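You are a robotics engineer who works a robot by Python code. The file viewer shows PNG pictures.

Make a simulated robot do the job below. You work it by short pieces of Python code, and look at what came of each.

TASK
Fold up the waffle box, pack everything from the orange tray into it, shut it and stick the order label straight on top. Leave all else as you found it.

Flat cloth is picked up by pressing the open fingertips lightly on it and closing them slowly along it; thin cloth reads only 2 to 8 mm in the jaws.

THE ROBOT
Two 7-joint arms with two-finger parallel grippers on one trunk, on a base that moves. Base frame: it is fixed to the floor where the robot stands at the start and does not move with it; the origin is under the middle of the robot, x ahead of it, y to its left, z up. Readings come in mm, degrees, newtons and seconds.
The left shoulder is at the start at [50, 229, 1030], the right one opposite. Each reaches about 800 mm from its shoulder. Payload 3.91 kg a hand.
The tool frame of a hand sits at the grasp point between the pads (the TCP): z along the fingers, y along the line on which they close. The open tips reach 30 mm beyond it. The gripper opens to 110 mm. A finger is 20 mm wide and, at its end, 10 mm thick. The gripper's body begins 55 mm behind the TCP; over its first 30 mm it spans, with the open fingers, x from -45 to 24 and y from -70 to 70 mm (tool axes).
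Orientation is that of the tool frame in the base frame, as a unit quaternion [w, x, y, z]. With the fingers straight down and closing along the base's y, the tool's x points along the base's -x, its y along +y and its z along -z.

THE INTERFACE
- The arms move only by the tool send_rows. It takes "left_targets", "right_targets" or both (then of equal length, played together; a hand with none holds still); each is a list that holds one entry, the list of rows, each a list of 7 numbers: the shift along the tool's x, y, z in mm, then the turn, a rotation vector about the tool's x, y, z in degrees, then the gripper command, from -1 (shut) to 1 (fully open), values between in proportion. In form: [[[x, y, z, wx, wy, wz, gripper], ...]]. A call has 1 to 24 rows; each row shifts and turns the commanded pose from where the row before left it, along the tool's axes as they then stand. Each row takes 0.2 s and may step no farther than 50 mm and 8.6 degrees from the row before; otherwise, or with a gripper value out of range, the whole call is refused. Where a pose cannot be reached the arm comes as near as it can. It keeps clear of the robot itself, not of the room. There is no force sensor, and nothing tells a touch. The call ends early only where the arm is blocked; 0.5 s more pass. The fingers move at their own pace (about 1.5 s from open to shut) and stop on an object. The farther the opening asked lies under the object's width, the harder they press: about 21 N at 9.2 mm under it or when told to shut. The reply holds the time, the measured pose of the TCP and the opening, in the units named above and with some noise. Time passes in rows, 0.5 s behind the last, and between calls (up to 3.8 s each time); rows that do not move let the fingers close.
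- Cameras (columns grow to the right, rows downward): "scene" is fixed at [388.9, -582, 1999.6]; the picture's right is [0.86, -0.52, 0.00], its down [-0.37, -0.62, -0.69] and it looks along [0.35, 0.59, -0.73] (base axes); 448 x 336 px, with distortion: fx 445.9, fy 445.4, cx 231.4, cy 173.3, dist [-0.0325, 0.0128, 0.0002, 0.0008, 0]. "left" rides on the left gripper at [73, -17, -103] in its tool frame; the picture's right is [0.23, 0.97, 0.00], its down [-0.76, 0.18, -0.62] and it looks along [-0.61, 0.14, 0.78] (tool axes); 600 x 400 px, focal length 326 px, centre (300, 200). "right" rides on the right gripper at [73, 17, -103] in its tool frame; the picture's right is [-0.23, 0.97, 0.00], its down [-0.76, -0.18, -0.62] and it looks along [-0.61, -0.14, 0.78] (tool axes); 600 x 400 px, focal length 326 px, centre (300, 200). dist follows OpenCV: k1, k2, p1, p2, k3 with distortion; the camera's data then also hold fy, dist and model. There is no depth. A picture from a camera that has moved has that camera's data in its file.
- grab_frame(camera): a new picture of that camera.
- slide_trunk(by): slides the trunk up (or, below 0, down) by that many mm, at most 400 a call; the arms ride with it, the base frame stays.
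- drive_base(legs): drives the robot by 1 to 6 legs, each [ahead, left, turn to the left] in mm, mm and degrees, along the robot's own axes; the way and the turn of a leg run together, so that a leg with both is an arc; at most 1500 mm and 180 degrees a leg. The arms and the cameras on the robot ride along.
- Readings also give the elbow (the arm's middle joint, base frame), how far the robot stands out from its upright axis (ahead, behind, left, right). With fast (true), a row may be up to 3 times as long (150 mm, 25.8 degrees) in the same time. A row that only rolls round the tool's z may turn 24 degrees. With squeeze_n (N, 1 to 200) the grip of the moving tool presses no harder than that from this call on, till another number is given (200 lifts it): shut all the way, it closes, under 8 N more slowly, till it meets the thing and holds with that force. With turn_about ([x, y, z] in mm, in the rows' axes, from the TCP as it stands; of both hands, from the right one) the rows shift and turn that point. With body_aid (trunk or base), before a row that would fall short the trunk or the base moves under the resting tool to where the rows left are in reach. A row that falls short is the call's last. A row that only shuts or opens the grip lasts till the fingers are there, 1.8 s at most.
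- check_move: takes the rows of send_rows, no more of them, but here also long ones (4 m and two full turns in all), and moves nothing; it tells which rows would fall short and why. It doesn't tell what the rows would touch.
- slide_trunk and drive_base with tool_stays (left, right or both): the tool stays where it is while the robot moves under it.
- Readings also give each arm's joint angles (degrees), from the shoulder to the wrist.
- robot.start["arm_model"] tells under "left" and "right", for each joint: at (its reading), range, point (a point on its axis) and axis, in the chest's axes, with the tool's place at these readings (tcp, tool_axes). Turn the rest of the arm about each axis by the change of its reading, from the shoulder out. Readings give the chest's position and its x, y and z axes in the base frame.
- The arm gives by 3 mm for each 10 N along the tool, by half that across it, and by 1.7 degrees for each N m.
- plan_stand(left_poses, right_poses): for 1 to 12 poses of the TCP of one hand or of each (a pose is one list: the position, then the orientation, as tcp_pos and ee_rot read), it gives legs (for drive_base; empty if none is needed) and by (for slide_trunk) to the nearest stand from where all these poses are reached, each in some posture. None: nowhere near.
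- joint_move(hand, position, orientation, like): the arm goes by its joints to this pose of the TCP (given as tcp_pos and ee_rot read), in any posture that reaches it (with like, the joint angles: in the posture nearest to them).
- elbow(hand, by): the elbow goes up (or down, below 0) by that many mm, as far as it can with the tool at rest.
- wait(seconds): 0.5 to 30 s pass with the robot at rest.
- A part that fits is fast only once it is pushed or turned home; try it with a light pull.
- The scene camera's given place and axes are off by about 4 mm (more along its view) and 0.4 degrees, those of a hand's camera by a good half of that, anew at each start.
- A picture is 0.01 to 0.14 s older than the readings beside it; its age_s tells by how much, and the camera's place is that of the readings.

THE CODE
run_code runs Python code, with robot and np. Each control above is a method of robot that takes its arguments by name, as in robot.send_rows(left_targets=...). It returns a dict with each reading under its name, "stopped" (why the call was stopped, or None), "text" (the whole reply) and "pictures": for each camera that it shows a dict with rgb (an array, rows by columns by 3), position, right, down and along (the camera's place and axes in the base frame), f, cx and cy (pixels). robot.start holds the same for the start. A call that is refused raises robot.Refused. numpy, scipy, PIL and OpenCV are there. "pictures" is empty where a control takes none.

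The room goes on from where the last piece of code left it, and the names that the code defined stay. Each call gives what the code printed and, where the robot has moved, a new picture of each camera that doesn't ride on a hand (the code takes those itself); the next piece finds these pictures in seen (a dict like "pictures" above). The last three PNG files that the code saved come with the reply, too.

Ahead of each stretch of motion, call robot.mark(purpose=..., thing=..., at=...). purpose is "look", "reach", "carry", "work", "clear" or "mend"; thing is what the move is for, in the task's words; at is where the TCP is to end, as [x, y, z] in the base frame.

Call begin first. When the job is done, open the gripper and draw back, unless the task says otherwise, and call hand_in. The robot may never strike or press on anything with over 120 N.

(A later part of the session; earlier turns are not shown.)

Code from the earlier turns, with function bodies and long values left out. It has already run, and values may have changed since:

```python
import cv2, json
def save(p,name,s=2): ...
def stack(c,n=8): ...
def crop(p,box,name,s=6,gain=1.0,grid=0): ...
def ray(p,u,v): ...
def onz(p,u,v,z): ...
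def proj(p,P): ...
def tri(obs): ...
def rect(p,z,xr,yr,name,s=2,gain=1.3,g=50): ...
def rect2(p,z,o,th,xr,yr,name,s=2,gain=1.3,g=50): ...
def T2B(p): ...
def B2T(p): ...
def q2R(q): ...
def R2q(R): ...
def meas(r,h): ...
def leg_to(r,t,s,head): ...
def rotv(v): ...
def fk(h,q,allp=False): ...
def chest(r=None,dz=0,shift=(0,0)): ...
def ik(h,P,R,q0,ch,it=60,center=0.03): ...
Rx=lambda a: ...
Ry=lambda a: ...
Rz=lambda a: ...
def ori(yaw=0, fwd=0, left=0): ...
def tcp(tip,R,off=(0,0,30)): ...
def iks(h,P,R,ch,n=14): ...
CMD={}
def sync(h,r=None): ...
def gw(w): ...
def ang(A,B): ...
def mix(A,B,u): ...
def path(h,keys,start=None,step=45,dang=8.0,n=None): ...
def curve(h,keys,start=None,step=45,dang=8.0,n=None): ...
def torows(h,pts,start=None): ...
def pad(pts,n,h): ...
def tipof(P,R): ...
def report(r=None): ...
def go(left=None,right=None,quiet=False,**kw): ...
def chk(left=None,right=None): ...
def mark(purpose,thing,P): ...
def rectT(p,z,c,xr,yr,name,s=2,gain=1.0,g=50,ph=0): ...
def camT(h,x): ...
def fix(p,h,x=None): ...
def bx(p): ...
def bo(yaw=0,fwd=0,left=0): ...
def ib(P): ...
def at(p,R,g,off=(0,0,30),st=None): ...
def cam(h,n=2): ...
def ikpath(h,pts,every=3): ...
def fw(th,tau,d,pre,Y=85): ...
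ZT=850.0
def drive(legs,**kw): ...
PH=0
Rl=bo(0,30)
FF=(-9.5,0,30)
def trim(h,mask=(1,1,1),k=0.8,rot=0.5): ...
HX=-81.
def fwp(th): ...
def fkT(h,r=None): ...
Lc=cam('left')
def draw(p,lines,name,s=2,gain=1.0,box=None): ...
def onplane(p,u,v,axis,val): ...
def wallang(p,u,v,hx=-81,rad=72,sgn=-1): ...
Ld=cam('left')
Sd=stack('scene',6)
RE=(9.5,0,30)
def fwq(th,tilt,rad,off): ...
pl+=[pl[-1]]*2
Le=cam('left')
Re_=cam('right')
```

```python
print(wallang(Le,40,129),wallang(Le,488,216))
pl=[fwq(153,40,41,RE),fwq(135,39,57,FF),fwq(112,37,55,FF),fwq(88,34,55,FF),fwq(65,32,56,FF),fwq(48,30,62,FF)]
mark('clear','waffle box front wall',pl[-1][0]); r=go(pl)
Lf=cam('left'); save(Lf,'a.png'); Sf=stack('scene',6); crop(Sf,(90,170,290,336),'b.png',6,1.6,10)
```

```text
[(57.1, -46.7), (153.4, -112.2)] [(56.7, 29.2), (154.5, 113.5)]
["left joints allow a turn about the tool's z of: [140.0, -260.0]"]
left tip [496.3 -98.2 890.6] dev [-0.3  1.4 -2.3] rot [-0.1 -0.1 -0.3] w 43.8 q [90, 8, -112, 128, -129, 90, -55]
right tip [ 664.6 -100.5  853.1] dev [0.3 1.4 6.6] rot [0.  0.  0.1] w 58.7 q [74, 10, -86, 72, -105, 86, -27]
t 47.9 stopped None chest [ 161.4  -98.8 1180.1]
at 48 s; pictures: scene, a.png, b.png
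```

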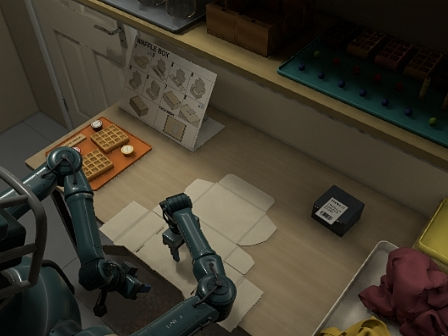

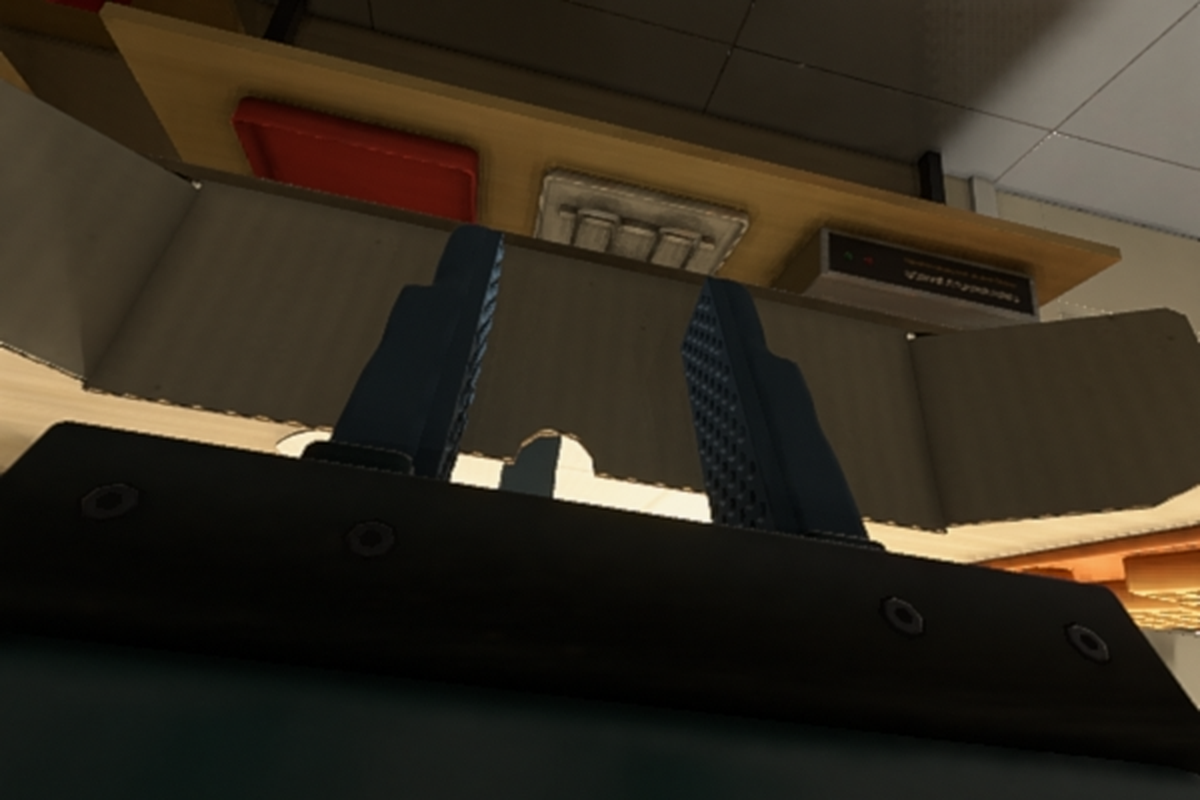

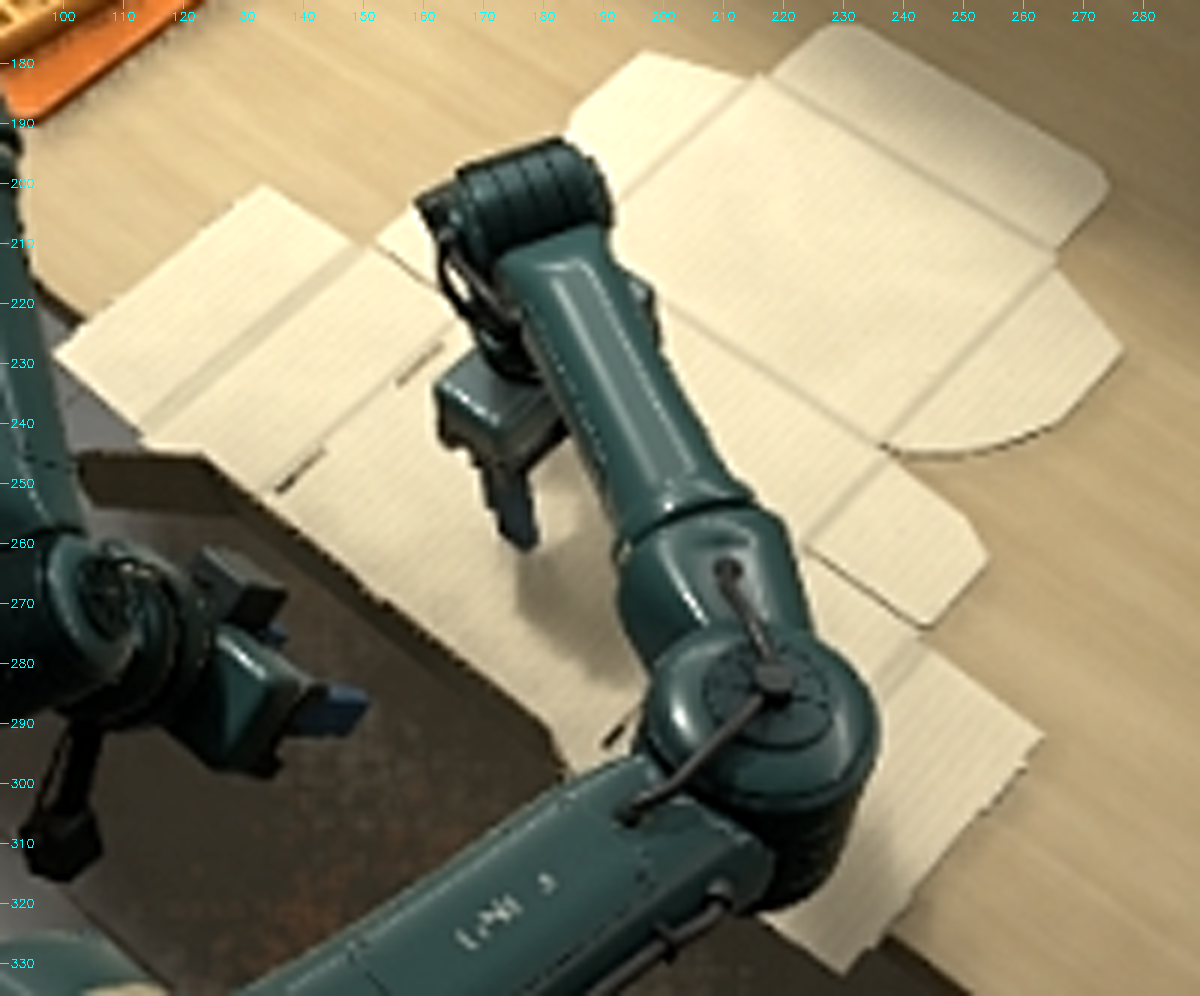

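```python
print(wallang(Lf,42,193),wallang(Lf,472,265),wallang(Lf,297,239))
print(onplane(Lf,99,92,2,2),onplane(Lf,455,168,2,2))
def ear_pt(sgnx,sy,wa,ea,a,b):
    # a: along the ear from its crease, b: height along the wall; sgnx=-1 front, +1 back; sy=+1 left
    t=np.radians(wa); e=np.radians(ea); u=np.array([sgnx*np.cos(t),0,np.sin(t)]); nin=np.array([-sgnx*np.sin(t),0,np.cos(t)])
    return np.array([sgnx*81,sy*115,2.])+b*u+a*(np.cos(e)*np.array([0,sy,0])+np.sin(e)*nin)
EAR=[(0,3),(73,3),(77,7),(77,56),(52,68),(0,71),(0,3)]
def model(fa=0,ba=0,eFL=0,eFR=0,eBL=0,eBR=0):
    L=[([[-81,-118,2],[81,-118,2],[81,118,2],[-81,118,2],[-81,-118,2]],(0,255,0))]
    for sx,wa in((-1,fa),(1,ba)):
        L.append(([ear_pt(sx,1,wa,0,0,0),ear_pt(sx,1,wa,0,0,72),ear_pt(sx,-1,wa,0,0,72),ear_pt(sx,-1,wa,0,0,0)],(255,0,0)))
    for sx,sy,wa,ea in((-1,1,fa,eFL),(-1,-1,fa,eFR),(1,1,ba,eBL),(1,-1,ba,eBR)):
        L.append(([ear_pt(sx,sy,wa,ea,*x) for x in EAR],(0,200,255)))
    return L
BC=np.array([630.5,-99.8,ZT])
draw(Lf,model(80,0,-30,-30),'a.png',2,1.5); draw(Le,model(154,0,-45,-45),'b.png')
```

```text
[(78.9, -110.3), (131.6, -147.2)] [(77.2, 111.8), (134.1, 162.9)] [(81.0, 13.0), (128.7, 21.7)]
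[ -79. -114.    2.] [-79.8 117.4   2. ]
at 48 s; pictures: a.png, b.png
```

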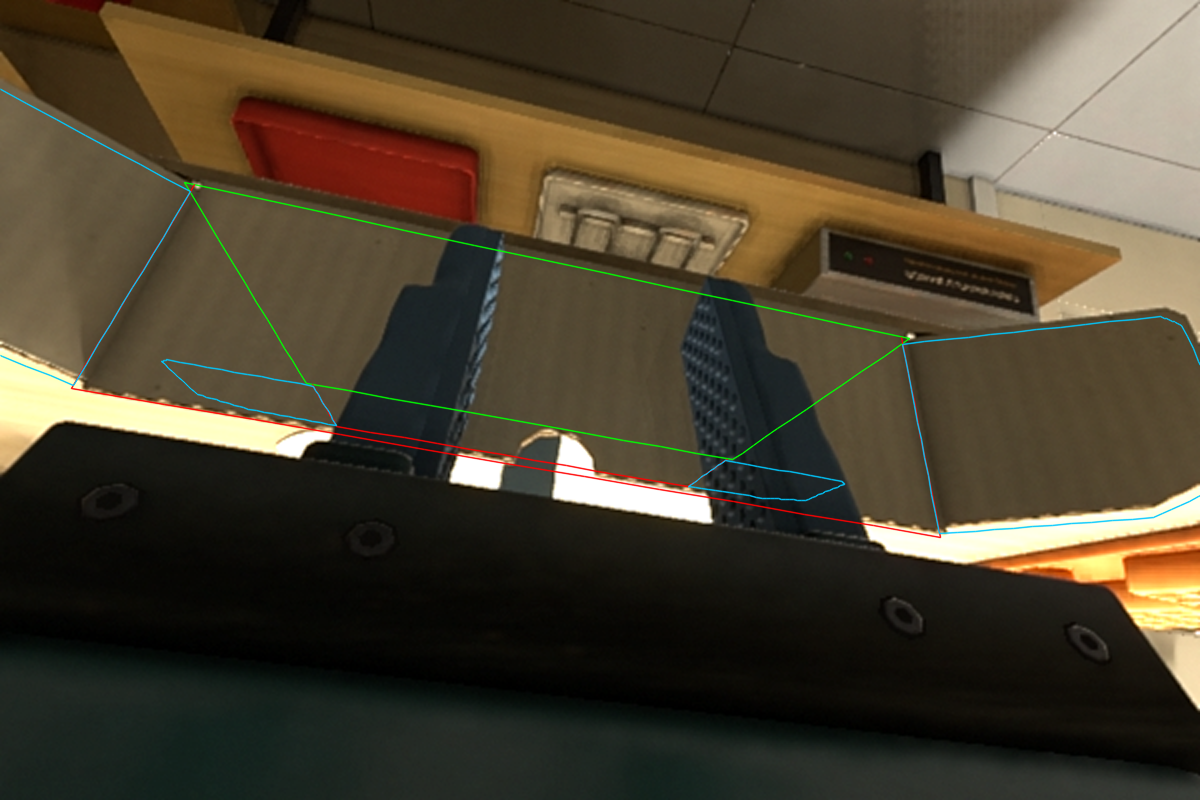

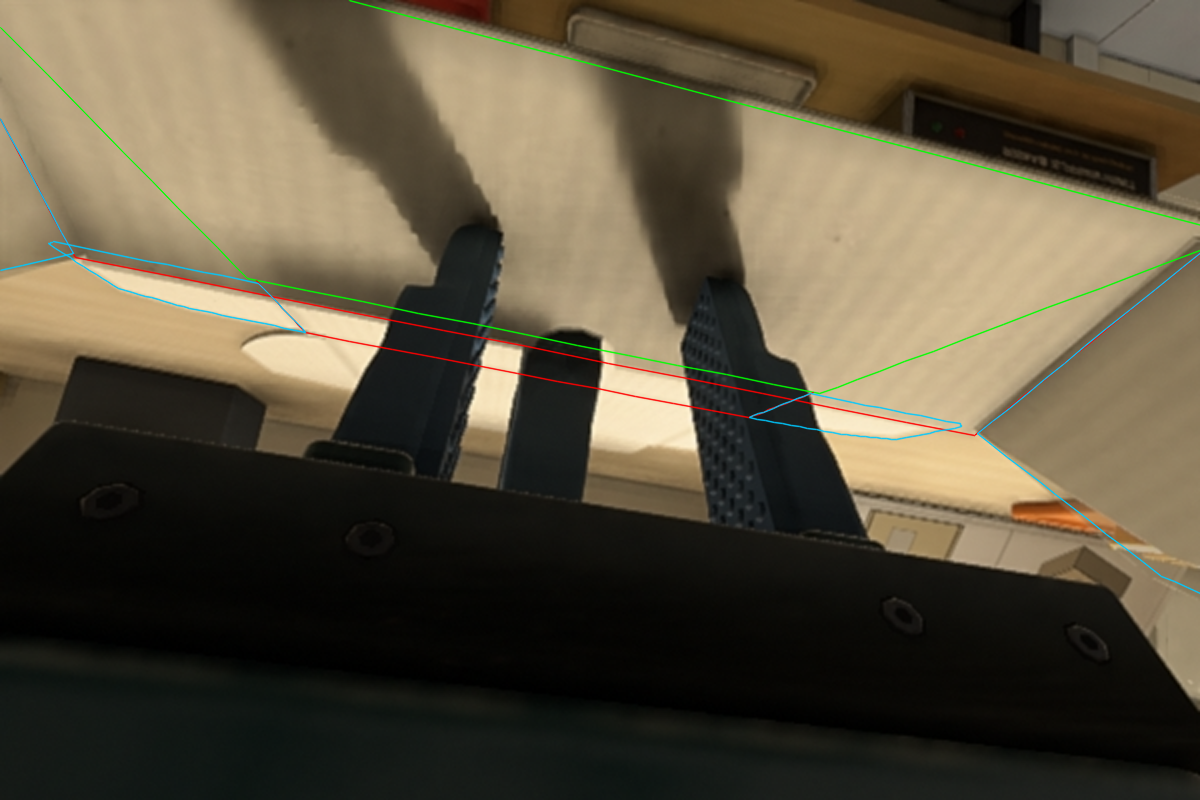

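```python
def hand_boxes(h,w):
    sg=1 if h=='left' else -1; B={}
    for s,n in((1,'f+'),(-1,'f-')):
        for i,(z0,z1,t) in enumerate(((8,30,10),(-20,8,15),(-55,-20,20))):
            y=sorted((s*w/2,s*(w/2+t))); B[n+str(i)]=((-10,y[0],z0),(10,y[1],z1))
    B['body']=((-45,-70,-100),(24,70,-55)); B['wrist']=((-45,-45,-235),(45,45,-100))
    B['cam']=((60,-17*sg-17,-128),(95,-17*sg+17,-92)); B['brk']=((24,-17*sg-8,-135),(62,-17*sg+8,-112))
    return B
def sdbox(p,lo,hi):
    lo=np.array(lo,float);hi=np.array(hi,float); q=np.abs(p-(lo+hi)/2)-(hi-lo)/2
    return np.linalg.norm(np.maximum(q,0),axis=1)+np.minimum(q.max(1),0)
def clear(h,k,pts,only=None):
    P,R,g=k[:3]; loc=(np.array(pts)-P)@R; out={}
    for n,(lo,hi) in hand_boxes(h,(g+1)*55).items():
        key=n[:2] if n[0]=='f' else n; out[key]=min(out.get(key,1e9),round(float(sdbox(loc,lo,hi).min()),1))
    return out
def hand_pts(h,k,step=12):
    P,R,g=k[:3]; out=[]
    for n,(lo,hi) in hand_boxes(h,(g+1)*55).items():
        ax=[np.linspace(a,b,max(2,int((b-a)/step)+1)) for a,b in zip(lo,hi)]
        out.append(np.stack(np.meshgrid(*ax),-1).reshape(-1,3))
    return np.concatenate(out)@R.T+P
def lowest(h,k):
    P,R,g=k[:3]; o={}
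    for n,(lo,hi) in hand_boxes(h,(g+1)*55).items():
        c=np.array([[x,y,z] for x in(lo[0],hi[0]) for y in(lo[1],hi[1]) for z in(lo[2],hi[2])])@R.T+P
        key=n[:2] if n[0]=='f' else n; o[key]=min(o.get(key,1e9),round(float(c[:,2].min()-ZT),1))
    return o
from matplotlib.path import Path as MP
```

```text
Traceback (most recent call last):
  File "code39", line 30, in <module>
    from matplotlib.path import Path as MP
ModuleNotFoundError: No module named 'matplotlib'
at 48 s; pictures: none, as the robot has not moved
```

```python
def fill(poly,step=4):
    poly=np.array(poly,float); lo=poly.min(0);hi=poly.max(0); c=poly.astype(np.float32).reshape(-1,1,2)
    pts=[(a,b) for a in np.arange(lo[0],hi[0]+.1,step) for b in np.arange(lo[1],hi[1]+.1,step) if cv2.pointPolygonTest(c,(float(a),float(b)),False)>=0]
    for i in range(len(poly)):
        p,q=poly[i],poly[(i+1)%len(poly)]; pts+=list(np.linspace(p,q,int(np.linalg.norm(q-p)/1.5)+2))
    return np.array(pts)
POLY={'ear':EAR[:-1],'wall':[(-115,0),(115,0),(115,72),(-115,72)],'lid':[(-107,0),(107,0),(107,159),(-107,159)],
'wing':[(0,1),(12,3),(24,9),(37,21),(48,37),(57,54),(64,72),(64,130),(0,154)],'tuck':[(-102,0),(102,0),(102,50),(97,62),(85,68),(-85,68),(-97,62),(-102,50)],
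'out':[(0,-82),(73,-82),(73,82),(0,82)],'inn':[(0,-78),(70,-76),(70,76),(0,78)],'base':[(-81,-118),(81,-118),(81,118),(-81,118)]}
FILL={k:fill(v) for k,v in POLY.items()}
def panels(s,src=None):
    """s: dict of angles; returns name -> points (box frame)"""
    src=src or FILL; g=lambda k:np.radians(s.get(k,0)); Y=np.array([0,1.,0]); Xa=np.array([1.,0,0]); out={}
    def put(n,key,o,e1,e2): q=np.array(src[key],float); out[n]=o+q[:,:1]*e1+q[:,1:]*e2
    put('base','base',np.array([0,0,1.5]),Xa,Y)
    for sx,n in((-1,'F'),(1,'B')):
        t=g(n); u=np.array([sx*np.cos(t),0,np.sin(t)]); ni=np.array([-sx*np.sin(t),0,np.cos(t)]); o=np.array([sx*81,0,1.5])
        put(n,'wall',o,Y,u)
        for sy,m in((1,'L'),(-1,'R')):
            e=g('e'+n+m); put('e'+n+m,'ear',o+sy*115*Y,np.cos(e)*sy*Y+np.sin(e)*ni,u)
        if n=='B':
            o2=o+72*u; t2=t+g('lid'); u2=np.array([np.cos(t2),0,np.sin(t2)]); n2=np.array([-np.sin(t2),0,np.cos(t2)]); put('lid','lid',o2,Y,u2)
            for sy,m in((1,'L'),(-1,'R')):
                e=g('w'+m); put('w'+m,'wing',o2+sy*107*Y,np.cos(e)*sy*Y+np.sin(e)*n2,u2)
            t3=t2+g('tuck'); put('tuck','tuck',o2+159*u2,Y,np.array([np.cos(t3),0,np.sin(t3)]))
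    for sy,m in((1,'L'),(-1,'R')):
        d=lambda t:np.array([0,sy*np.cos(t),np.sin(t)])
        t=g('o'+m); o=np.array([0,sy*118,1.5]); put('o'+m,'out',o,d(t),Xa)
        v=g('i'+m); put('i'+m,'inn',o+73*d(t)+7*d(t+v/2),d(t+v),Xa)
    if 'pitch' in s:
        Rp=Ry(-s['pitch']); pv=np.array([s.get('piv',-49.5),0,0])
        out={k:(v-pv)@Rp.T+pv for k,v in out.items()}
    return out
def W(pts): return BC+np.array(pts)@Rz(PH).T
def wire(s): return [(np.vstack([v,v[:1]]),(255,0,0) if k[0] in 'FBlo' else (0,200,255)) for k,v in panels(s,POLY).items()]
def coll(h,k,s,thr=6,skip=()):
    o={}
    for n,p in panels(s).items():
        if n in skip: continue
        c={a:b for a,b in clear(h,k,W(p)).items() if b<thr}
        if c: o[n]=c
    return o
def frame(z,y):
    z=np.array(z,float);z/=np.linalg.norm(z); y=np.array(y,float); y=y-z*(y@z); y/=np.linalg.norm(y)
    return Rz(PH)@np.array([np.cross(y,z),y,z]).T
# left hand, camera away from the robot / on top: tool +y is the lower (rear) finger
def p4(A,Bp,slope):
    A=np.array(A,float);Bp=np.array(Bp,float); y=A-Bp; w=np.linalg.norm(y); y/=w
    a=np.array([0,-1.,0]); a-=y*(a@y); a/=np.linalg.norm(a); b=np.cross(y,a); b*=-np.sign(b[2])
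    z=np.cos(np.radians(slope))*a+np.sin(np.radians(slope))*b
    R=frame(z,y); return R,w,z
for A,Bp,sl in(((89,103,50),(0,80,10),35),((89,103,50),(0,80,10),45),((88,100,45),(-10,80,10),40),((88,100,45),(-10,85,10),40),((88,100,40),(-10,85,10),35),((87,98,40),(-12,88,10),35),((87,98,40),(-12,88,10),45)):
    R,w,z=p4(A,Bp,sl); k=at(A,R,gw(w),(0,w/2,30))
    best=None
    for e in range(0,90,3):
        c=clear('left',k,W(panels({'B':85,'eBL':e})['eBL']))
        if c['f+']>-0.5: best=e;break
    print(A,Bp,sl,'w',round(w),'z',z.round(2),'x',R[:,0].round(2),'ear',best,lowest('left',k)); print('    ',coll('left',k,{'B':85,'eBL':best or 0,'F':78,'eFL':-31}),ik('left',k[0],k[1],[60,30,-40,60,-70,90,-80],chest())[:2])
```

```text
(89, 103, 50) (0, 80, 10) 35 w 100 z [ 0.41 -0.8  -0.45] x [ 0.22  0.56 -0.8 ] ear None {'f+': 42.0, 'f-': -2.0, 'body': 20.8, 'wrist': 34.0, 'cam': -5.2, 'brk': 33.7}
     {'base': {'f-': -0.9}, 'B': {'f+': -4.9}, 'eBL': {'f+': -5.1}, 'wL': {'f+': 1.5}, 'iL': {'cam': -3.0}} (array([ 50.88552767,  51.953956  , -75.50979754,  98.57143977,
       -68.95908612,  20.77231804, 100.75009053]), np.float64(4.2711092791578507e-13))
(89, 103, 50) (0, 80, 10) 45 w 100 z [ 0.44 -0.69 -0.58] x [ 0.14  0.69 -0.71] ear None {'f+': 42.9, 'f-': -1.1, 'body': 34.2, 'wrist': 55.2, 'cam': 19.4, 'brk': 58.1}
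     {'base': {'f-': -0.5}, 'B': {'f+': -4.9}, 'eBL': {'f+': -4.9}, 'lid': {'f+': 4.0}, 'wL': {'f+': -2.2}} (array([  34.83009366,   44.77557907,  -49.86897299,  103.87369739,
       -108.69544023,   41.33882853,  129.70865603]), np.float64(2.493930444823633e-13))
(88, 100, 45) (-10, 80, 10) 40 w 106 z [ 0.35 -0.75 -0.56] x [ 0.14  0.63 -0.76] ear None {'f+': 37.4, 'f-': -0.9, 'body': 33.4, 'wrist': 50.7, 'cam': 11.8, 'brk': 51.0}
     {'base': {'f-': -0.7}, 'B': {'f+': -4.6}, 'eBL': {'f+': -5.7}, 'wL': {'f+': 0.7}} (array([ 51.70430328,  50.67032135, -72.66520818,  99.85573924,
       -84.79977264,  29.94972003, 119.24530066]), np.float64(1.6495893641339222e-13))
(88, 100, 45) (-10, 85, 10) 40 w 105 z [ 0.32 -0.76 -0.57] x [ 0.17  0.64 -0.75] ear None {'f+': 37.5, 'f-': -0.9, 'body': 34.5, 'wrist': 52.6, 'cam': 14.1, 'brk': 53.3}
     {'base': {'f-': -1.2}, 'B': {'f+': -4.0}, 'eBL': {'f+': -6.7}, 'wL': {'f+': -0.3}} (array([ 51.87345961,  50.26425406, -71.69637651,  98.34743936,
       -81.32909315,  32.99489446, 114.19851418]), np.float64(5.491288569559927e-13))
(88, 100, 40) (-10, 85, 10) 35 w 104 z [ 0.28 -0.81 -0.51] x [ 0.16  0.57 -0.81] ear None {'f+': 31.9, 'f-': -1.0, 'body': 29.0, 'wrist': 42.4, 'cam': 1.1, 'brk': 40.6}
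     {'base': {'f-': -1.4}, 'B': {'f+': -3.4}, 'eBL': {'f+': -7.0}, 'iL': {'cam': 1.0}} (array([ 50.07471591,  49.56011061, -70.38670649,  94.43911374,
       -68.56320028,  33.97168641, 102.66640718]), np.float64(1.3713409099509093e-13))
(87, 98, 40) (-12, 88, 10) 35 w 104 z [ 0.24 -0.82 -0.53] x [ 0.18  0.57 -0.8 ] ear None {'f+': 32.0, 'f-': -0.9, 'body': 30.3, 'wrist': 44.4, 'cam': 3.4, 'brk': 42.9}
     {'base': {'f-': -0.7}, 'B': {'f+': -3.5}, 'eBL': {'f+': -7.4}, 'wL': {'f+': 4.9}, 'iL': {'cam': 2.5}} (array([ 49.72021863,  48.66248529, -68.59583311,  92.94051662,
       -68.06135665,  38.03453306, 100.36705906]), np.float64(1.1314309605675117e-13))
(87, 98, 40) (-12, 88, 10) 45 w 104 z [ 0.27 -0.7  -0.66] x [ 0.14  0.7  -0.7 ] ear None {'f+': 33.0, 'f-': 0.1, 'body': 43.9, 'wrist': 66.1, 'cam': 29.2, 'brk': 67.9}
     {'base': {'f-': 0.0}, 'B': {'f+': -5.2}, 'eBL': {'f+': -6.6}, 'wL': {'f+': -2.7}} (array([ 52.04646534,  47.92693638, -68.31831653,  98.02968356,
       -89.12771525,  42.32119132, 121.81974671]), np.float64(5.323716574395813e-13))
at 48 s; pictures: none, as the robot has not moved
```

```python
def crease_pts(s,b0=0,b1=72,off=-1.5):
    t=np.radians(s['B']); u=np.array([np.cos(t),0,np.sin(t)]); ni=np.array([-np.sin(t),0,np.cos(t)])
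    q=np.array([[81,y,1.5] for y in np.arange(85,116.1,1.5)])[:,None,:]+np.arange(b0,b1+.1,1.5)[None,:,None]*u+off*ni
    q=q.reshape(-1,3)
    if 'pitch' in s:
        pv=np.array([s.get('piv',-49.5),0,0]); q=(q-pv)@Ry(-s['pitch']).T+pv
    return q
def hook(s,z,y,w,b,Yt):
    """left hand; rear finger (tool -y) touches the wall's outside; tip at wall height b and Y=Yt"""
    R=frame(z,y); t=np.radians(s['B']); u=np.array([np.cos(t),0,np.sin(t)]); ni=np.array([-np.sin(t),0,np.cos(t)]); o=np.array([81,Yt,1.5])
    if 'pitch' in s:
        pv=np.array([-49.5,0,0]);Rp=Ry(-s['pitch']); o=Rp@(o-pv)+pv;u=Rp@u;ni=Rp@ni
    pts=W(crease_pts(s))
    for d in np.arange(32,0,-0.25):
        k=at(o+b*u-d*ni,R,gw(w),(0,-w/2,30))
        if clear('left',k,pts)['f-']<=0.05: break
    return k,d
def earang(k,s):
    for e in range(0,100,2):
        c=clear('left',k,W(panels({**s,'eBL':e})['eBL']))
        if min(c.values())>0.5: return e
s={'B':85,'F':78,'eFL':-31}
for z,y,b,Yt in (((.3,-.8,-.52),(-.92,-.15,-.36),42,100),((.3,-.82,-.48),(-.92,-.15,-.33),40,98),((.35,-.8,-.45),(-.9,-.2,-.38),48,98),((.35,-.83,-.4),(-.9,-.2,-.36),46,98),((.4,-.8,-.42),(-.87,-.25,-.36),46,96)):
    k,d=hook(s,z,y,108,b,Yt); e=earang(k,s)
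    q,er,m=ik('left',k[0],k[1],[60,30,-40,60,-70,90,-80],chest())
    print(z,'d',d,'front tip',ib(k[0]+k[1]@[0,54,30]).round(),'ear',e,lowest('left',k)); print('    ',coll('left',k,{**s,'eBL':e or 0},10),q.round(),round(er,1))
```

```text
(0.3, -0.8, -0.52) d 12.75 front tip [-3. 86.  5.] ear 48 {'f+': -6.2, 'f-': 34.4, 'body': 8.6, 'wrist': 40.6, 'cam': 134.0, 'brk': 119.3}
     {'base': {'f+': -4.0}, 'B': {'f-': 1.0}, 'eBL': {'f-': 1.0, 'body': 0.8}, 'wL': {'f-': 5.0, 'body': 8.7}, 'oL': {'f+': 7.1, 'body': 7.1}} [ 38.  44. -52.  93. -83.  43. -75.] 0.0
(0.3, -0.82, -0.48) d 13.25 front tip [-3. 82.  4.] ear 54 {'f+': -7.0, 'f-': 32.1, 'body': 3.6, 'wrist': 33.5, 'cam': 129.8, 'brk': 113.2}
     {'base': {'f+': -4.5}, 'B': {'f-': 1.1}, 'eBL': {'f-': 1.1, 'body': 0.7}, 'wL': {'f-': 7.9, 'body': 9.1}, 'oL': {'f+': 7.7, 'body': 2.2}} [ 36.  43. -49.  92. -80.  43. -78.] 0.0
(0.35, -0.8, -0.45) d 15.25 front tip [ 2. 78.  8.] ear 56 {'f+': -4.2, 'f-': 39.9, 'body': 4.3, 'wrist': 34.3, 'cam': 132.1, 'brk': 115.6}
     {'base': {'f+': -2.1}, 'B': {'f-': 1.3}, 'eBL': {'f-': 1.3, 'body': 1.5}, 'lid': {'f-': 8.3}, 'wL': {'f-': 2.2}, 'oL': {'body': 3.3}} [ 35.  43. -49.  94. -83.  39. -77.] 0.0
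(0.35, -0.83, -0.4) d 14.0 front tip [ 1. 76.  7.] ear 58 {'f+': -5.4, 'f-': 37.7, 'body': -2.4, 'wrist': 25.0, 'cam': 126.1, 'brk': 107.4}
     {'base': {'f+': -3.9}, 'B': {'f-': 1.0}, 'eBL': {'f-': 0.9, 'body': 1.7}, 'wL': {'f-': 6.2}, 'oL': {'f+': 9.6, 'body': -1.6}} [ 31.  41. -45.  93. -79.  40. -82.] 0.0
(0.4, -0.8, -0.42) d 16.75 front tip [ 5. 69.  6.] ear 64 {'f+': -5.8, 'f-': 37.6, 'body': -0.9, 'wrist': 27.5, 'cam': 127.5, 'brk': 109.5}
     {'base': {'f+': -4.2}, 'B': {'f-': 0.8}, 'eBL': {'f-': 1.0, 'body': 0.6}, 'lid': {'f-': 9.5}, 'wL': {'f-': 4.1}, 'oL': {'body': -1.3}} [ 33.  43. -49.  95. -84.  34. -74.] 0.0
at 48 s; pictures: none, as the robot has not moved
```

```python
def earang(k,s):
    for e in range(0,100,2):
        c=clear('left',k,W(panels({**s,'eBL':e})['eBL']))
        if c['f-']>0.6: return e,c['body']
    return None,None
res=[]
for zx in (.25,.33,.4):
  for zz in (-.5,-.58,-.66):
    for b in (44,52,60):
      for Yt in (100,104):
        z=np.array([zx,-np.sqrt(1-zx*zx-zz*zz),zz]); lo,hi=-.8,0
        for it in range(7):
            yz=(lo+hi)/2; a=np.cross(z,[0,0,1.]);a/=np.linalg.norm(a); a*=-np.sign(a[0]); c=np.cross(z,a); c*=np.sign(c[2])
            sn=np.clip(yz/c[2],-1,1); y=np.sqrt(1-sn*sn)*a+sn*c
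            R=frame(z,y); k=at((85+12,Yt,b+1),R,1,(0,-55,30))
            if lowest('left',k)['f+']>2.5: hi=yz
            else: lo=yz
        k,d=hook(s,z,y,110,b,Yt); e,cb=earang(k,s)
        if e is None: continue
        cw=clear('left',k,W(np.vstack([panels(s)['wL'],panels(s)['lid']])))
        lw=lowest('left',k)
        if cb>0 and lw['body']>7: print(zx,zz,b,Yt,'y',y.round(2),'d',d,'ear',e,'body-ear',cb,'wing',cw['f-'],cw['body'],'low',lw['body'],lw['f+'],'ft',ib(k[0]+k[1]@[0,60,30]).round())
```

```text
0.25 -0.5 52 100 y [-0.93 -0.07 -0.36] d 11.5 ear 2 body-ear 2.7 wing -1.3 6.9 low 14.7 1.7 ft [-10.  92.  11.]
0.25 -0.5 52 104 y [-0.93 -0.07 -0.36] d 10.5 ear 8 body-ear 4.5 wing 0.6 9.1 low 14.8 1.7 ft [-11.  96.  11.]
0.25 -0.5 60 100 y [-0.91 -0.02 -0.42] d 8.75 ear 0 body-ear 9.9 wing -6.3 9.1 low 16.6 2.7 ft [-9. 98. 12.]
0.25 -0.5 60 104 y [-0.91 -0.02 -0.42] d 8.5 ear 0 body-ear 12.0 wing -5.8 10.8 low 16.6 2.7 ft [-10. 102.  12.]
0.25 -0.58 44 104 y [-0.95 -0.09 -0.29] d 10.25 ear 18 body-ear 2.8 wing 3.0 6.5 low 22.8 1.6 ft [-14.  94.  11.]
0.25 -0.58 52 100 y [-0.93 -0.03 -0.36] d 11.75 ear 0 body-ear 10.0 wing -5.1 4.1 low 24.1 2.2 ft [-10.  96.  11.]
0.25 -0.58 52 104 y [-0.93 -0.03 -0.36] d 10.75 ear 0 body-ear 12.1 wing -3.1 6.3 low 24.2 2.3 ft [-11. 100.  11.]
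0.25 -0.58 60 100 y [-0.9   0.03 -0.43] d 8.5 ear 0 body-ear 17.5 wing -8.8 6.5 low 24.8 1.9 ft [ -9. 104.  11.]
0.25 -0.58 60 104 y [-0.9   0.03 -0.43] d 8.5 ear 0 body-ear 19.1 wing -8.6 8.0 low 24.8 1.9 ft [ -9. 108.  11.]
0.25 -0.66 44 100 y [-0.95 -0.06 -0.29] d 13.25 ear 2 body-ear 9.8 wing -4.9 0.9 low 32.4 2.0 ft [-12.  93.  10.]
0.25 -0.66 44 104 y [-0.95 -0.06 -0.29] d 11.0 ear 22 body-ear 6.8 wing -2.6 3.9 low 32.6 2.2 ft [-14.  97.  11.]
0.25 -0.66 52 100 y [-0.93  0.02 -0.37] d 11.25 ear 0 body-ear 17.9 wing -9.3 2.2 low 32.9 1.5 ft [-10. 102.  10.]
0.25 -0.66 52 104 y [-0.93  0.02 -0.37] d 11.25 ear 0 body-ear 19.5 wing -8.4 3.4 low 32.9 1.5 ft [-10. 106.  10.]
0.25 -0.66 60 100 y [-0.9   0.08 -0.43] d 8.5 ear 0 body-ear 25.2 wing -8.1 3.3 low 35.0 2.6 ft [ -9. 110.  11.]
0.25 -0.66 60 104 y [-0.9   0.08 -0.43] d 8.5 ear 0 body-ear 26.8 wing -8.1 4.7 low 35.0 2.6 ft [ -9. 114.  11.]
0.33 -0.5 52 100 y [-0.92 -0.16 -0.36] d 13.5 ear 8 body-ear 1.0 wing -1.9 10.2 low 14.6 1.5 ft [-7. 82. 11.]
0.33 -0.5 52 104 y [-0.92 -0.16 -0.36] d 11.75 ear 14 body-ear 3.2 wing -0.1 13.0 low 14.7 1.6 ft [-9. 86. 11.]
0.33 -0.5 60 100 y [-0.9  -0.11 -0.42] d 10.25 ear 2 body-ear 11.2 wing -6.8 13.0 low 16.4 2.5 ft [-7. 87. 12.]
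0.33 -0.5 60 104 y [-0.9  -0.11 -0.42] d 9.75 ear 4 body-ear 11.8 wing -6.8 14.8 low 16.5 2.6 ft [-8. 91. 12.]
0.33 -0.58 44 104 y [-0.94 -0.19 -0.29] d 11.5 ear 28 body-ear 1.5 wing 2.4 10.6 low 22.7 1.5 ft [-12.  83.  11.]
0.33 -0.58 52 100 y [-0.92 -0.13 -0.36] d 13.5 ear 6 body-ear 8.8 wing -6.1 8.1 low 23.9 2.0 ft [-7. 85. 11.]
0.33 -0.58 52 104 y [-0.92 -0.13 -0.36] d 12.75 ear 6 body-ear 10.6 wing -3.8 9.7 low 24.0 2.1 ft [-8. 89. 11.]
0.33 -0.58 60 100 y [-0.9  -0.06 -0.43] d 9.75 ear 0 body-ear 20.2 wing -6.8 11.0 low 24.7 1.8 ft [-8. 93. 11.]
0.33 -0.58 60 104 y [-0.9  -0.06 -0.43] d 9.25 ear 0 body-ear 22.0 wing -7.3 12.7 low 24.8 1.8 ft [-8. 97. 11.]
0.33 -0.66 44 100 y [-0.94 -0.17 -0.29] d 15.25 ear 10 body-ear 7.8 wing -6.0 5.0 low 32.3 1.8 ft [-8. 80. 10.]
0.33 -0.66 44 104 y [-0.94 -0.17 -0.29] d 13.25 ear 20 body-ear 6.0 wing -3.4 7.5 low 32.4 2.0 ft [-10.  84.  10.]
0.33 -0.66 52 100 y [-0.92 -0.09 -0.37] d 13.0 ear 2 body-ear 19.1 wing -7.8 6.7 low 32.7 1.4 ft [-8. 89. 10.]
0.33 -0.66 52 104 y [-0.92 -0.09 -0.37] d 12.75 ear 2 body-ear 20.7 wing -8.7 7.9 low 32.7 1.4 ft [-8. 93. 10.]
0.33 -0.66 60 100 y [-0.9  -0.02 -0.43] d 8.75 ear 0 body-ear 28.4 wing -7.3 9.4 low 35.0 2.6 ft [-9. 98. 11.]
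0.33 -0.66 60 104 y [-0.9  -0.02 -0.43] d 8.75 ear 0 body-ear 29.9 wing -7.3 10.6 low 35.0 2.6 ft [ -9. 102.  11.]
0.4 -0.5 52 104 y [-0.9  -0.24 -0.36] d 13.0 ear 22 body-ear 1.4 wing -0.7 16.3 low 14.6 1.5 ft [-5. 77. 11.]
0.4 -0.5 60 100 y [-0.89 -0.19 -0.42] d 11.75 ear 8 body-ear 9.7 wing -7.3 16.4 low 16.3 2.4 ft [-4. 78. 12.]
0.4 -0.5 60 104 y [-0.89 -0.19 -0.42] d 11.0 ear 8 body-ear 11.4 wing -7.4 18.2 low 16.4 2.5 ft [-5. 82. 12.]
0.4 -0.58 52 100 y [-0.91 -0.22 -0.36] d 15.25 ear 10 body-ear 8.4 wing -7.1 11.5 low 23.8 1.9 ft [-4. 75. 11.]
0.4 -0.58 52 104 y [-0.91 -0.22 -0.36] d 14.25 ear 12 body-ear 9.0 wing -4.6 13.2 low 23.9 2.0 ft [-5. 79. 11.]
0.4 -0.58 60 100 y [-0.89 -0.15 -0.43] d 11.25 ear 4 body-ear 20.2 wing -7.2 14.9 low 24.6 1.6 ft [-5. 83. 11.]
0.4 -0.58 60 104 y [-0.89 -0.15 -0.43] d 10.5 ear 6 body-ear 20.7 wing -7.2 16.6 low 24.7 1.7 ft [-6. 87. 11.]
0.4 -0.66 44 100 y [-0.92 -0.27 -0.29] d 17.75 ear 14 body-ear 7.1 wing -6.7 8.1 low 32.1 1.6 ft [-3. 69. 10.]
0.4 -0.66 44 104 y [-0.92 -0.27 -0.29] d 14.75 ear 30 body-ear 3.8 wing -4.1 11.3 low 32.3 1.9 ft [-6. 73. 10.]
0.4 -0.66 52 100 y [-0.91 -0.19 -0.37] d 15.0 ear 8 body-ear 17.8 wing -7.2 10.6 low 32.5 1.2 ft [-4. 78. 10.]
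0.4 -0.66 52 104 y [-0.91 -0.19 -0.37] d 14.0 ear 8 body-ear 19.6 wing -6.5 12.2 low 32.6 1.3 ft [-5. 82. 10.]
0.4 -0.66 60 100 y [-0.89 -0.12 -0.43] d 10.5 ear 0 body-ear 30.7 wing -6.8 13.7 low 34.9 2.5 ft [-6. 87. 11.]
0.4 -0.66 60 104 y [-0.89 -0.12 -0.43] d 10.0 ear 2 body-ear 31.3 wing -6.8 15.1 low 34.9 2.5 ft [-7. 91. 11.]
at 48 s; pictures: none, as the robot has not moved
```

```python
ch=chest(shift=(70,0))
def hh(kl,kr): return min(clear('right',kr,hand_pts('left',kl)).values())
def earpinch(th,tilt,g=-1,a=61,b=27,Y=115):
    t=np.radians(th); c=np.array([81,Y,1.5])+b*np.array([np.cos(t),0,np.sin(t)])+a*np.array([-np.sin(t),0,np.cos(t)])
    return at(c,bo(180,tilt),g,(0,0,5))
kr=at((-10,-66,2.5),bo(-90),1)
q=[80,20,-90,70,-90,80,50]
for th,ti in((0,-30),(30,-5),(60,20),(88,40)):
    k=earpinch(th,ti); q,e,m=ik('left',k[0],k[1],q,ch); print(th,q.round(),round(e,1),'hh',hh(k,kr),lowest('left',k),coll('left',k,{'B':th,'eBL':90,'F':88,'eFL':-31},12,skip=('eBL',)))
OF=lambda w:(0,-w/2,30)   # outer finger of the left hand at yaw 180
for p,lf,w in(((108,215,50),-35,70),((108,178,8),-38,70),((112,116,55),-22,50),((112,72,33),-15,36)):
    k=at(p,bo(180,0,lf),gw(w),OF(w)); q,e,m=ik('left',k[0],k[1],q,ch); print(p,q.round(),round(e,1),'hh',hh(k,kr),lowest('left',k))
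def seesaw(beta,extra,dz):
    Rp=Ry(-beta); pv=np.array([-49.5,0,0]); f=Rp@(np.array([-70,-66,2.5+dz])-pv)+pv
    return at(f,Rz(PH)@Ry(-beta-extra)@ori(-90),1,(0,-60,30))
for b in(0,15):
    k=seesaw(b,2,-1); print(ik('right',k[0],k[1],r['right_joint angles'],ch)[:2],coll('right',k,{'F':78,'pitch':b},12),ib(k[0]+k[1]@[0,60,30]))
```

```text
0 [  86.   10. -105.   46.  -65.  101.   35.] 0.0 hh 76.7 {'f+': 35.8, 'f-': 35.8, 'body': 102.5, 'wrist': 130.9, 'cam': 99.0, 'brk': 132.8} {}
30 [  88.   28. -100.   89.  -87.   82.   60.] 0.0 hh 19.0 {'f+': 42.1, 'f-': 42.1, 'body': 125.5, 'wrist': 168.5, 'cam': 156.2, 'brk': 179.0} {}
60 [  83.   37. -101.  116. -121.   77.   85.] 0.0 hh 16.0 {'f+': 28.5, 'f-': 28.5, 'body': 96.4, 'wrist': 138.7, 'cam': 167.1, 'brk': 173.5} {}
88 [  76.   37. -108.  126. -156.   82.  102.] 0.0 hh 20.5 {'f+': 5.0, 'f-': 5.0, 'body': 47.6, 'wrist': 82.1, 'cam': 143.5, 'brk': 135.7} {'base': {'f+': 3.9, 'f-': 3.6}, 'F': {'body': 7.5, 'wrist': 9.0}, 'eFL': {'body': 8.1, 'wrist': 10.0}, 'oL': {'f+': 4.7, 'f-': 3.6}}
(108, 215, 50) [ 73.  51. -80.  86. -69.  68.  27.] 0.0 hh 144.2 {'f+': 90.2, 'f-': 44.3, 'body': 99.6, 'wrist': 150.8, 'cam': 150.5, 'brk': 172.1}
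(108, 178, 8) [ 65.  47. -76.  84. -72.  64.  26.] 0.0 hh 124.8 {'f+': 51.1, 'f-': 1.8, 'body': 53.4, 'wrist': 104.3, 'cam': 104.8, 'brk': 126.1}
(112, 116, 55) [ 80.  35. -86.  87. -84.  71.  48.] 0.0 hh 53.6 {'f+': 73.7, 'f-': 51.3, 'body': 117.0, 'wrist': 168.0, 'cam': 164.7, 'brk': 186.7}
(112, 72, 33) [ 81.  26. -91.  83. -89.  72.  55.] 0.0 hh 43.0 {'f+': 42.3, 'f-': 30.4, 'body': 101.6, 'wrist': 151.6, 'cam': 146.7, 'brk': 168.3}
(array([  82.54768887,   28.22690941, -101.84263321,  110.04575083,
       -103.63843056,   77.79033431,   -5.4282603 ]), np.float64(6.816347977753603e-14)) {'base': {'f+': 4.1, 'f-': -0.1}, 'F': {'f-': 4.9}} [ 49.92689924 -66.           5.6879396 ]
(array([  84.74432599,   28.54516498, -106.47276893,  121.53249986,
       -121.37798024,   78.72241179,    9.49530826]), np.float64(3.326994347060685e-13)) {'base': {'f+': 4.1, 'f-': -0.1}, 'F': {'f-': 4.9}} [ 45.06686271 -66.          31.22770288]
at 48 s; pictures: none, as the robot has not moved
```

```python
def safe(pl,pr,s,every=2):
    n=max(len(pl or []),len(pr or [])); A=pad(pl or [],n,'left'); Bq=pad(pr or [],n,'right'); worst={}
    pn={k:W(v) for k,v in panels(s).items()}; m=1e9; low={'left':1e9,'right':1e9}
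    for i in list(range(0,n,every))+[n-1]:
        m=min(m,hh(A[i],Bq[i]))
        for h,k,mv in(('left',A[i],pl),('right',Bq[i],pr)):
            if not mv: continue
            low[h]=min(low[h],min(lowest(h,k).values()))
            for nm,p in pn.items():
                c=clear(h,k,p); part=min(c,key=c.get)
                if c[part]<8 and c[part]<worst.get((h,nm),(1e9,))[0]: worst[(h,nm)]=(c[part],part,i)
    print('rows',n,'hand-hand',m,'low',low,'near',worst)
def run(pl,pr,purpose,thing,h=None,**kw):
    D={k:p for k,p in(('left',pl),('right',pr)) if p}; n=max(len(p) for p in D.values())
    idx=np.unique(np.linspace(0,n-1,min(n,24)).round().astype(int))
    c=robot.check_move(**{k+'_targets':[torows(k,[pad(p,n,k)[i] for i in idx])] for k,p in D.items()})['text']
    if not c.startswith('every'): print('NOT RUN:',c); return None
    h=h or list(D)[0]; mark(purpose,thing,D[h][-1][0]); return go(pl,pr,**kw)
trim('left'); trim('right',(1,1,0),k=.5,rot=0)
SB={'F':78,'eFL':-31,'eFR':-31}
pl=curve('left',[at((-140,40,100),bo(15,22),gw(70)),at((-70,170,110),bo(95,8),gw(70)),at((38,222,62),bo(180,0,-30),gw(70),OF(70))],dang=8.4)
pr=curve('right',[(CMD['right'][0]+[0,0,16],CMD['right'][1],gw(60)),at((10,-40,20),bo(-90),1),at((-8,-66,20),bo(-90),1)],step=12)
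safe(pl,pr,SB)
r=run(pl,pr,'reach','waffle box back wall')
```

```text
rows 23 hand-hand 69.0 low {'left': 57.0, 'right': 8.3} near {('right', 'base'): (6.8, 'f+', 0)}
["left joints allow a turn about the tool's z of: [200.0, -140.0]", "right joints allow a turn about the tool's z of: [210.0, -150.0]"]
left tip [669.1  90.8 930. ] dev [ 0.6 -1.   0.5] rot [-0.1  0.2  0.1] w 70.1 q [77, 51, -82, 88, -72, 70, 31]
right tip [ 622.9 -164.6  871.1] dev [0.5 1.3 1.1] rot [-0.3  0.2  0.1] w 109.7 q [74, 24, -86, 93, -105, 88, -22]
t 53.6 stopped None chest [ 162.   -98.9 1182.5]
at 54 s; pictures: scene
```

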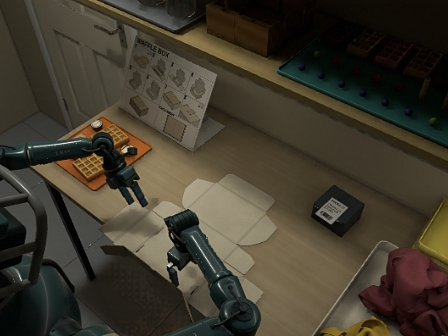

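```python
trim('left'); trim('right')
mark('reach','waffle box back wall',CMD['left'][0]+[70,0,0])
r=drive([[70,0,0]],tool_stays='right')
Lg=cam('left'); Rg=cam('right')
draw(Lg,wire(SB),'a.png'); draw(Rg,wire(SB)+[([[-49.5,-400,0],[-49.5,400,0]],(255,255,0))],'b.png')
rectT(Lg,852.,BC,(-150,200),(-100,300),'c.png',3,g=25,ph=PH)
```

```text
left tip [740.3  88.8 929.4] dev [ 0.9 -2.8 -0.5] rot [-0.1  0.1  0. ] w 70.1 q [77, 51, -82, 87, -72, 70, 31]
right tip [ 622.2 -164.9  871.1] dev [-0.5 -0.   0.2] rot [-0.1  0.1  0.1] w 109.7 q [72, 29, -87, 109, -107, 90, -10]
t 55.7 stopped None chest [ 232.2  -97.6 1183.2]
at 56 s; pictures: scene, a.png, b.png, c.png
```

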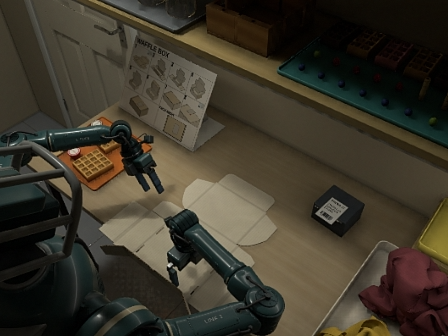

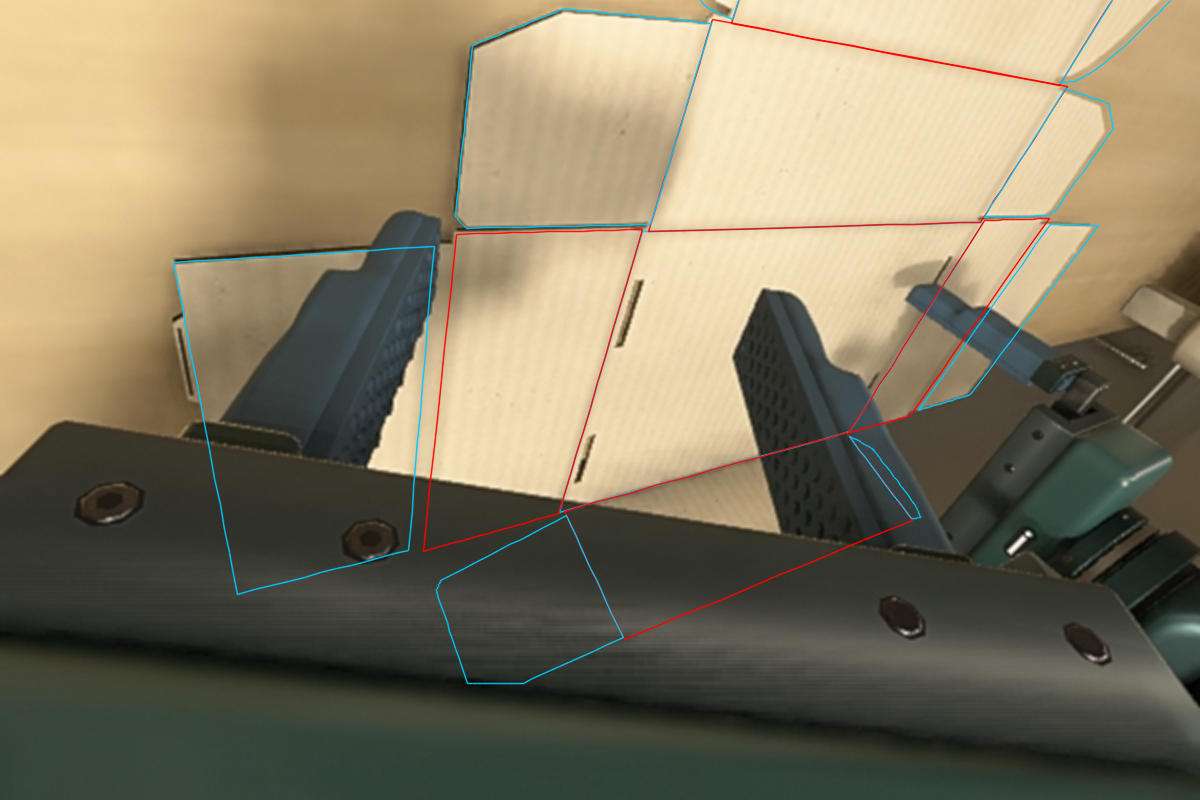

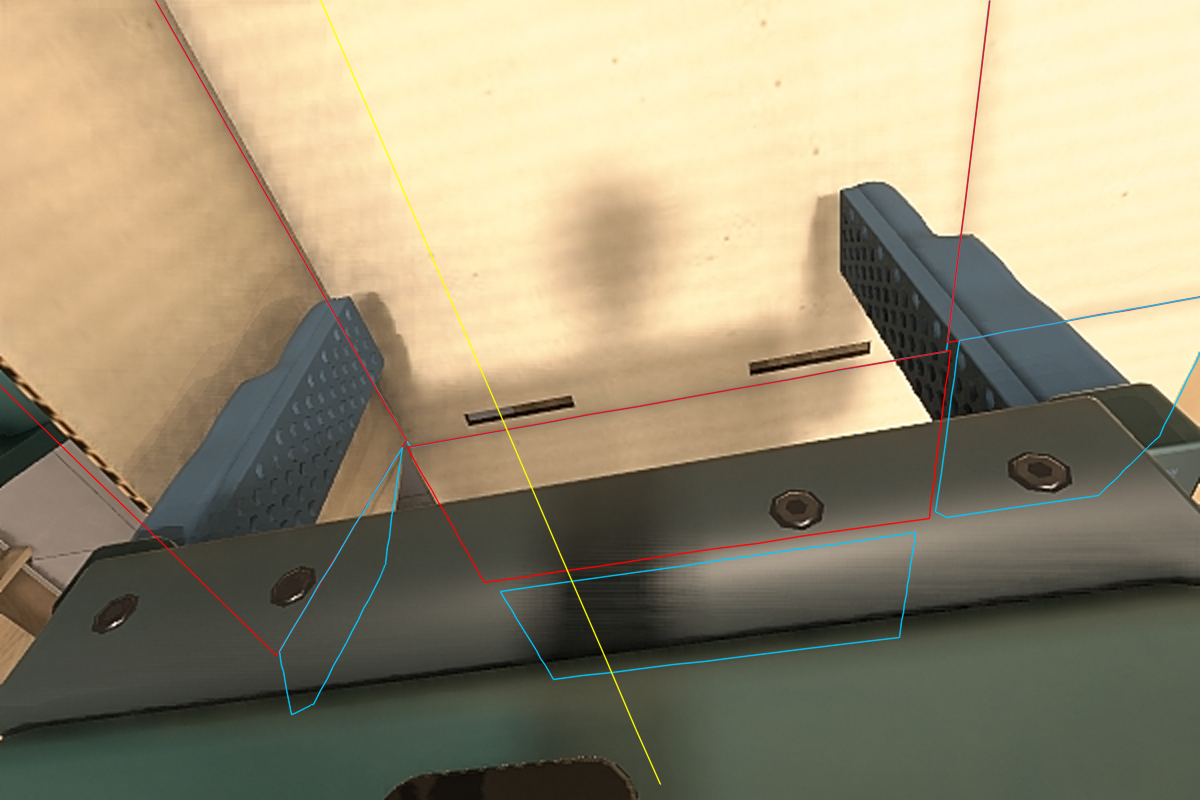

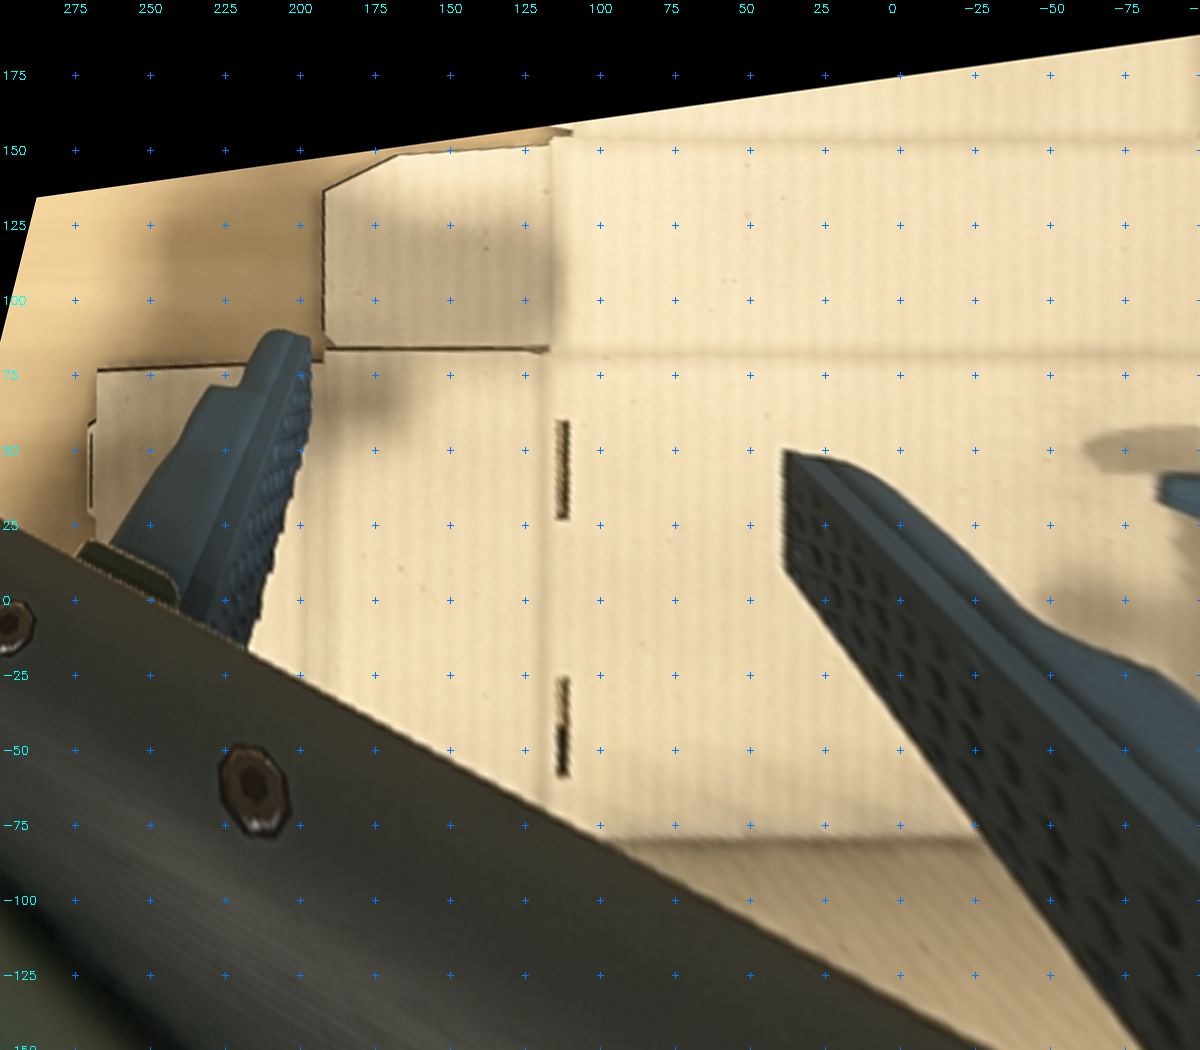

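```python
trim('left'); trim('right')
BC=np.array([631.,-99.6,ZT]); PIV=-47.
def seesaw(beta,extra,dz):
    Rp=Ry(-beta); pv=np.array([PIV,0,0]); f=Rp@(np.array([-69,-66,2.5+dz])-pv)+pv
    return at(f,Rz(PH)@Ry(-beta-extra)@ori(-90),1,(0,-60,30))
pr=path('right',[seesaw(0,2,2)+(7,)])+[seesaw(b,2,-1) for b in(1,3.5,6.5,9.5,12.5,15)]
pl=curve('left',[at((108,212,10),bo(180,0,-38),gw(70),OF(70))],n=len(pr))
r=run(pl,pr,'work','waffle box back wall','right')
Lh=cam('left'); draw(Lh,wire({**SB,'pitch':15,'piv':PIV,'B':-15}),'a.png')
```

```text
["left joints allow a turn about the tool's z of: [190.0, -180.0]", "right joints allow a turn about the tool's z of: [200.0, -200.0]"]
left tip [738.6  85.5 881. ] dev [-0.4  0.8 -0.7] rot [-0.3 -0.1 -0.2] w 70.1 q [68, 51, -80, 83, -67, 64, 20]
right tip [ 618.8 -164.1  863.5] dev [-0.7  1.3  0.3] rot [ 0.3  0.5 -0.3] w 109.7 q [71, 30, -92, 121, -127, 89, 2]
t 57.9 stopped None chest [ 232.3  -97.6 1183.2]
at 58 s; pictures: scene, a.png
```

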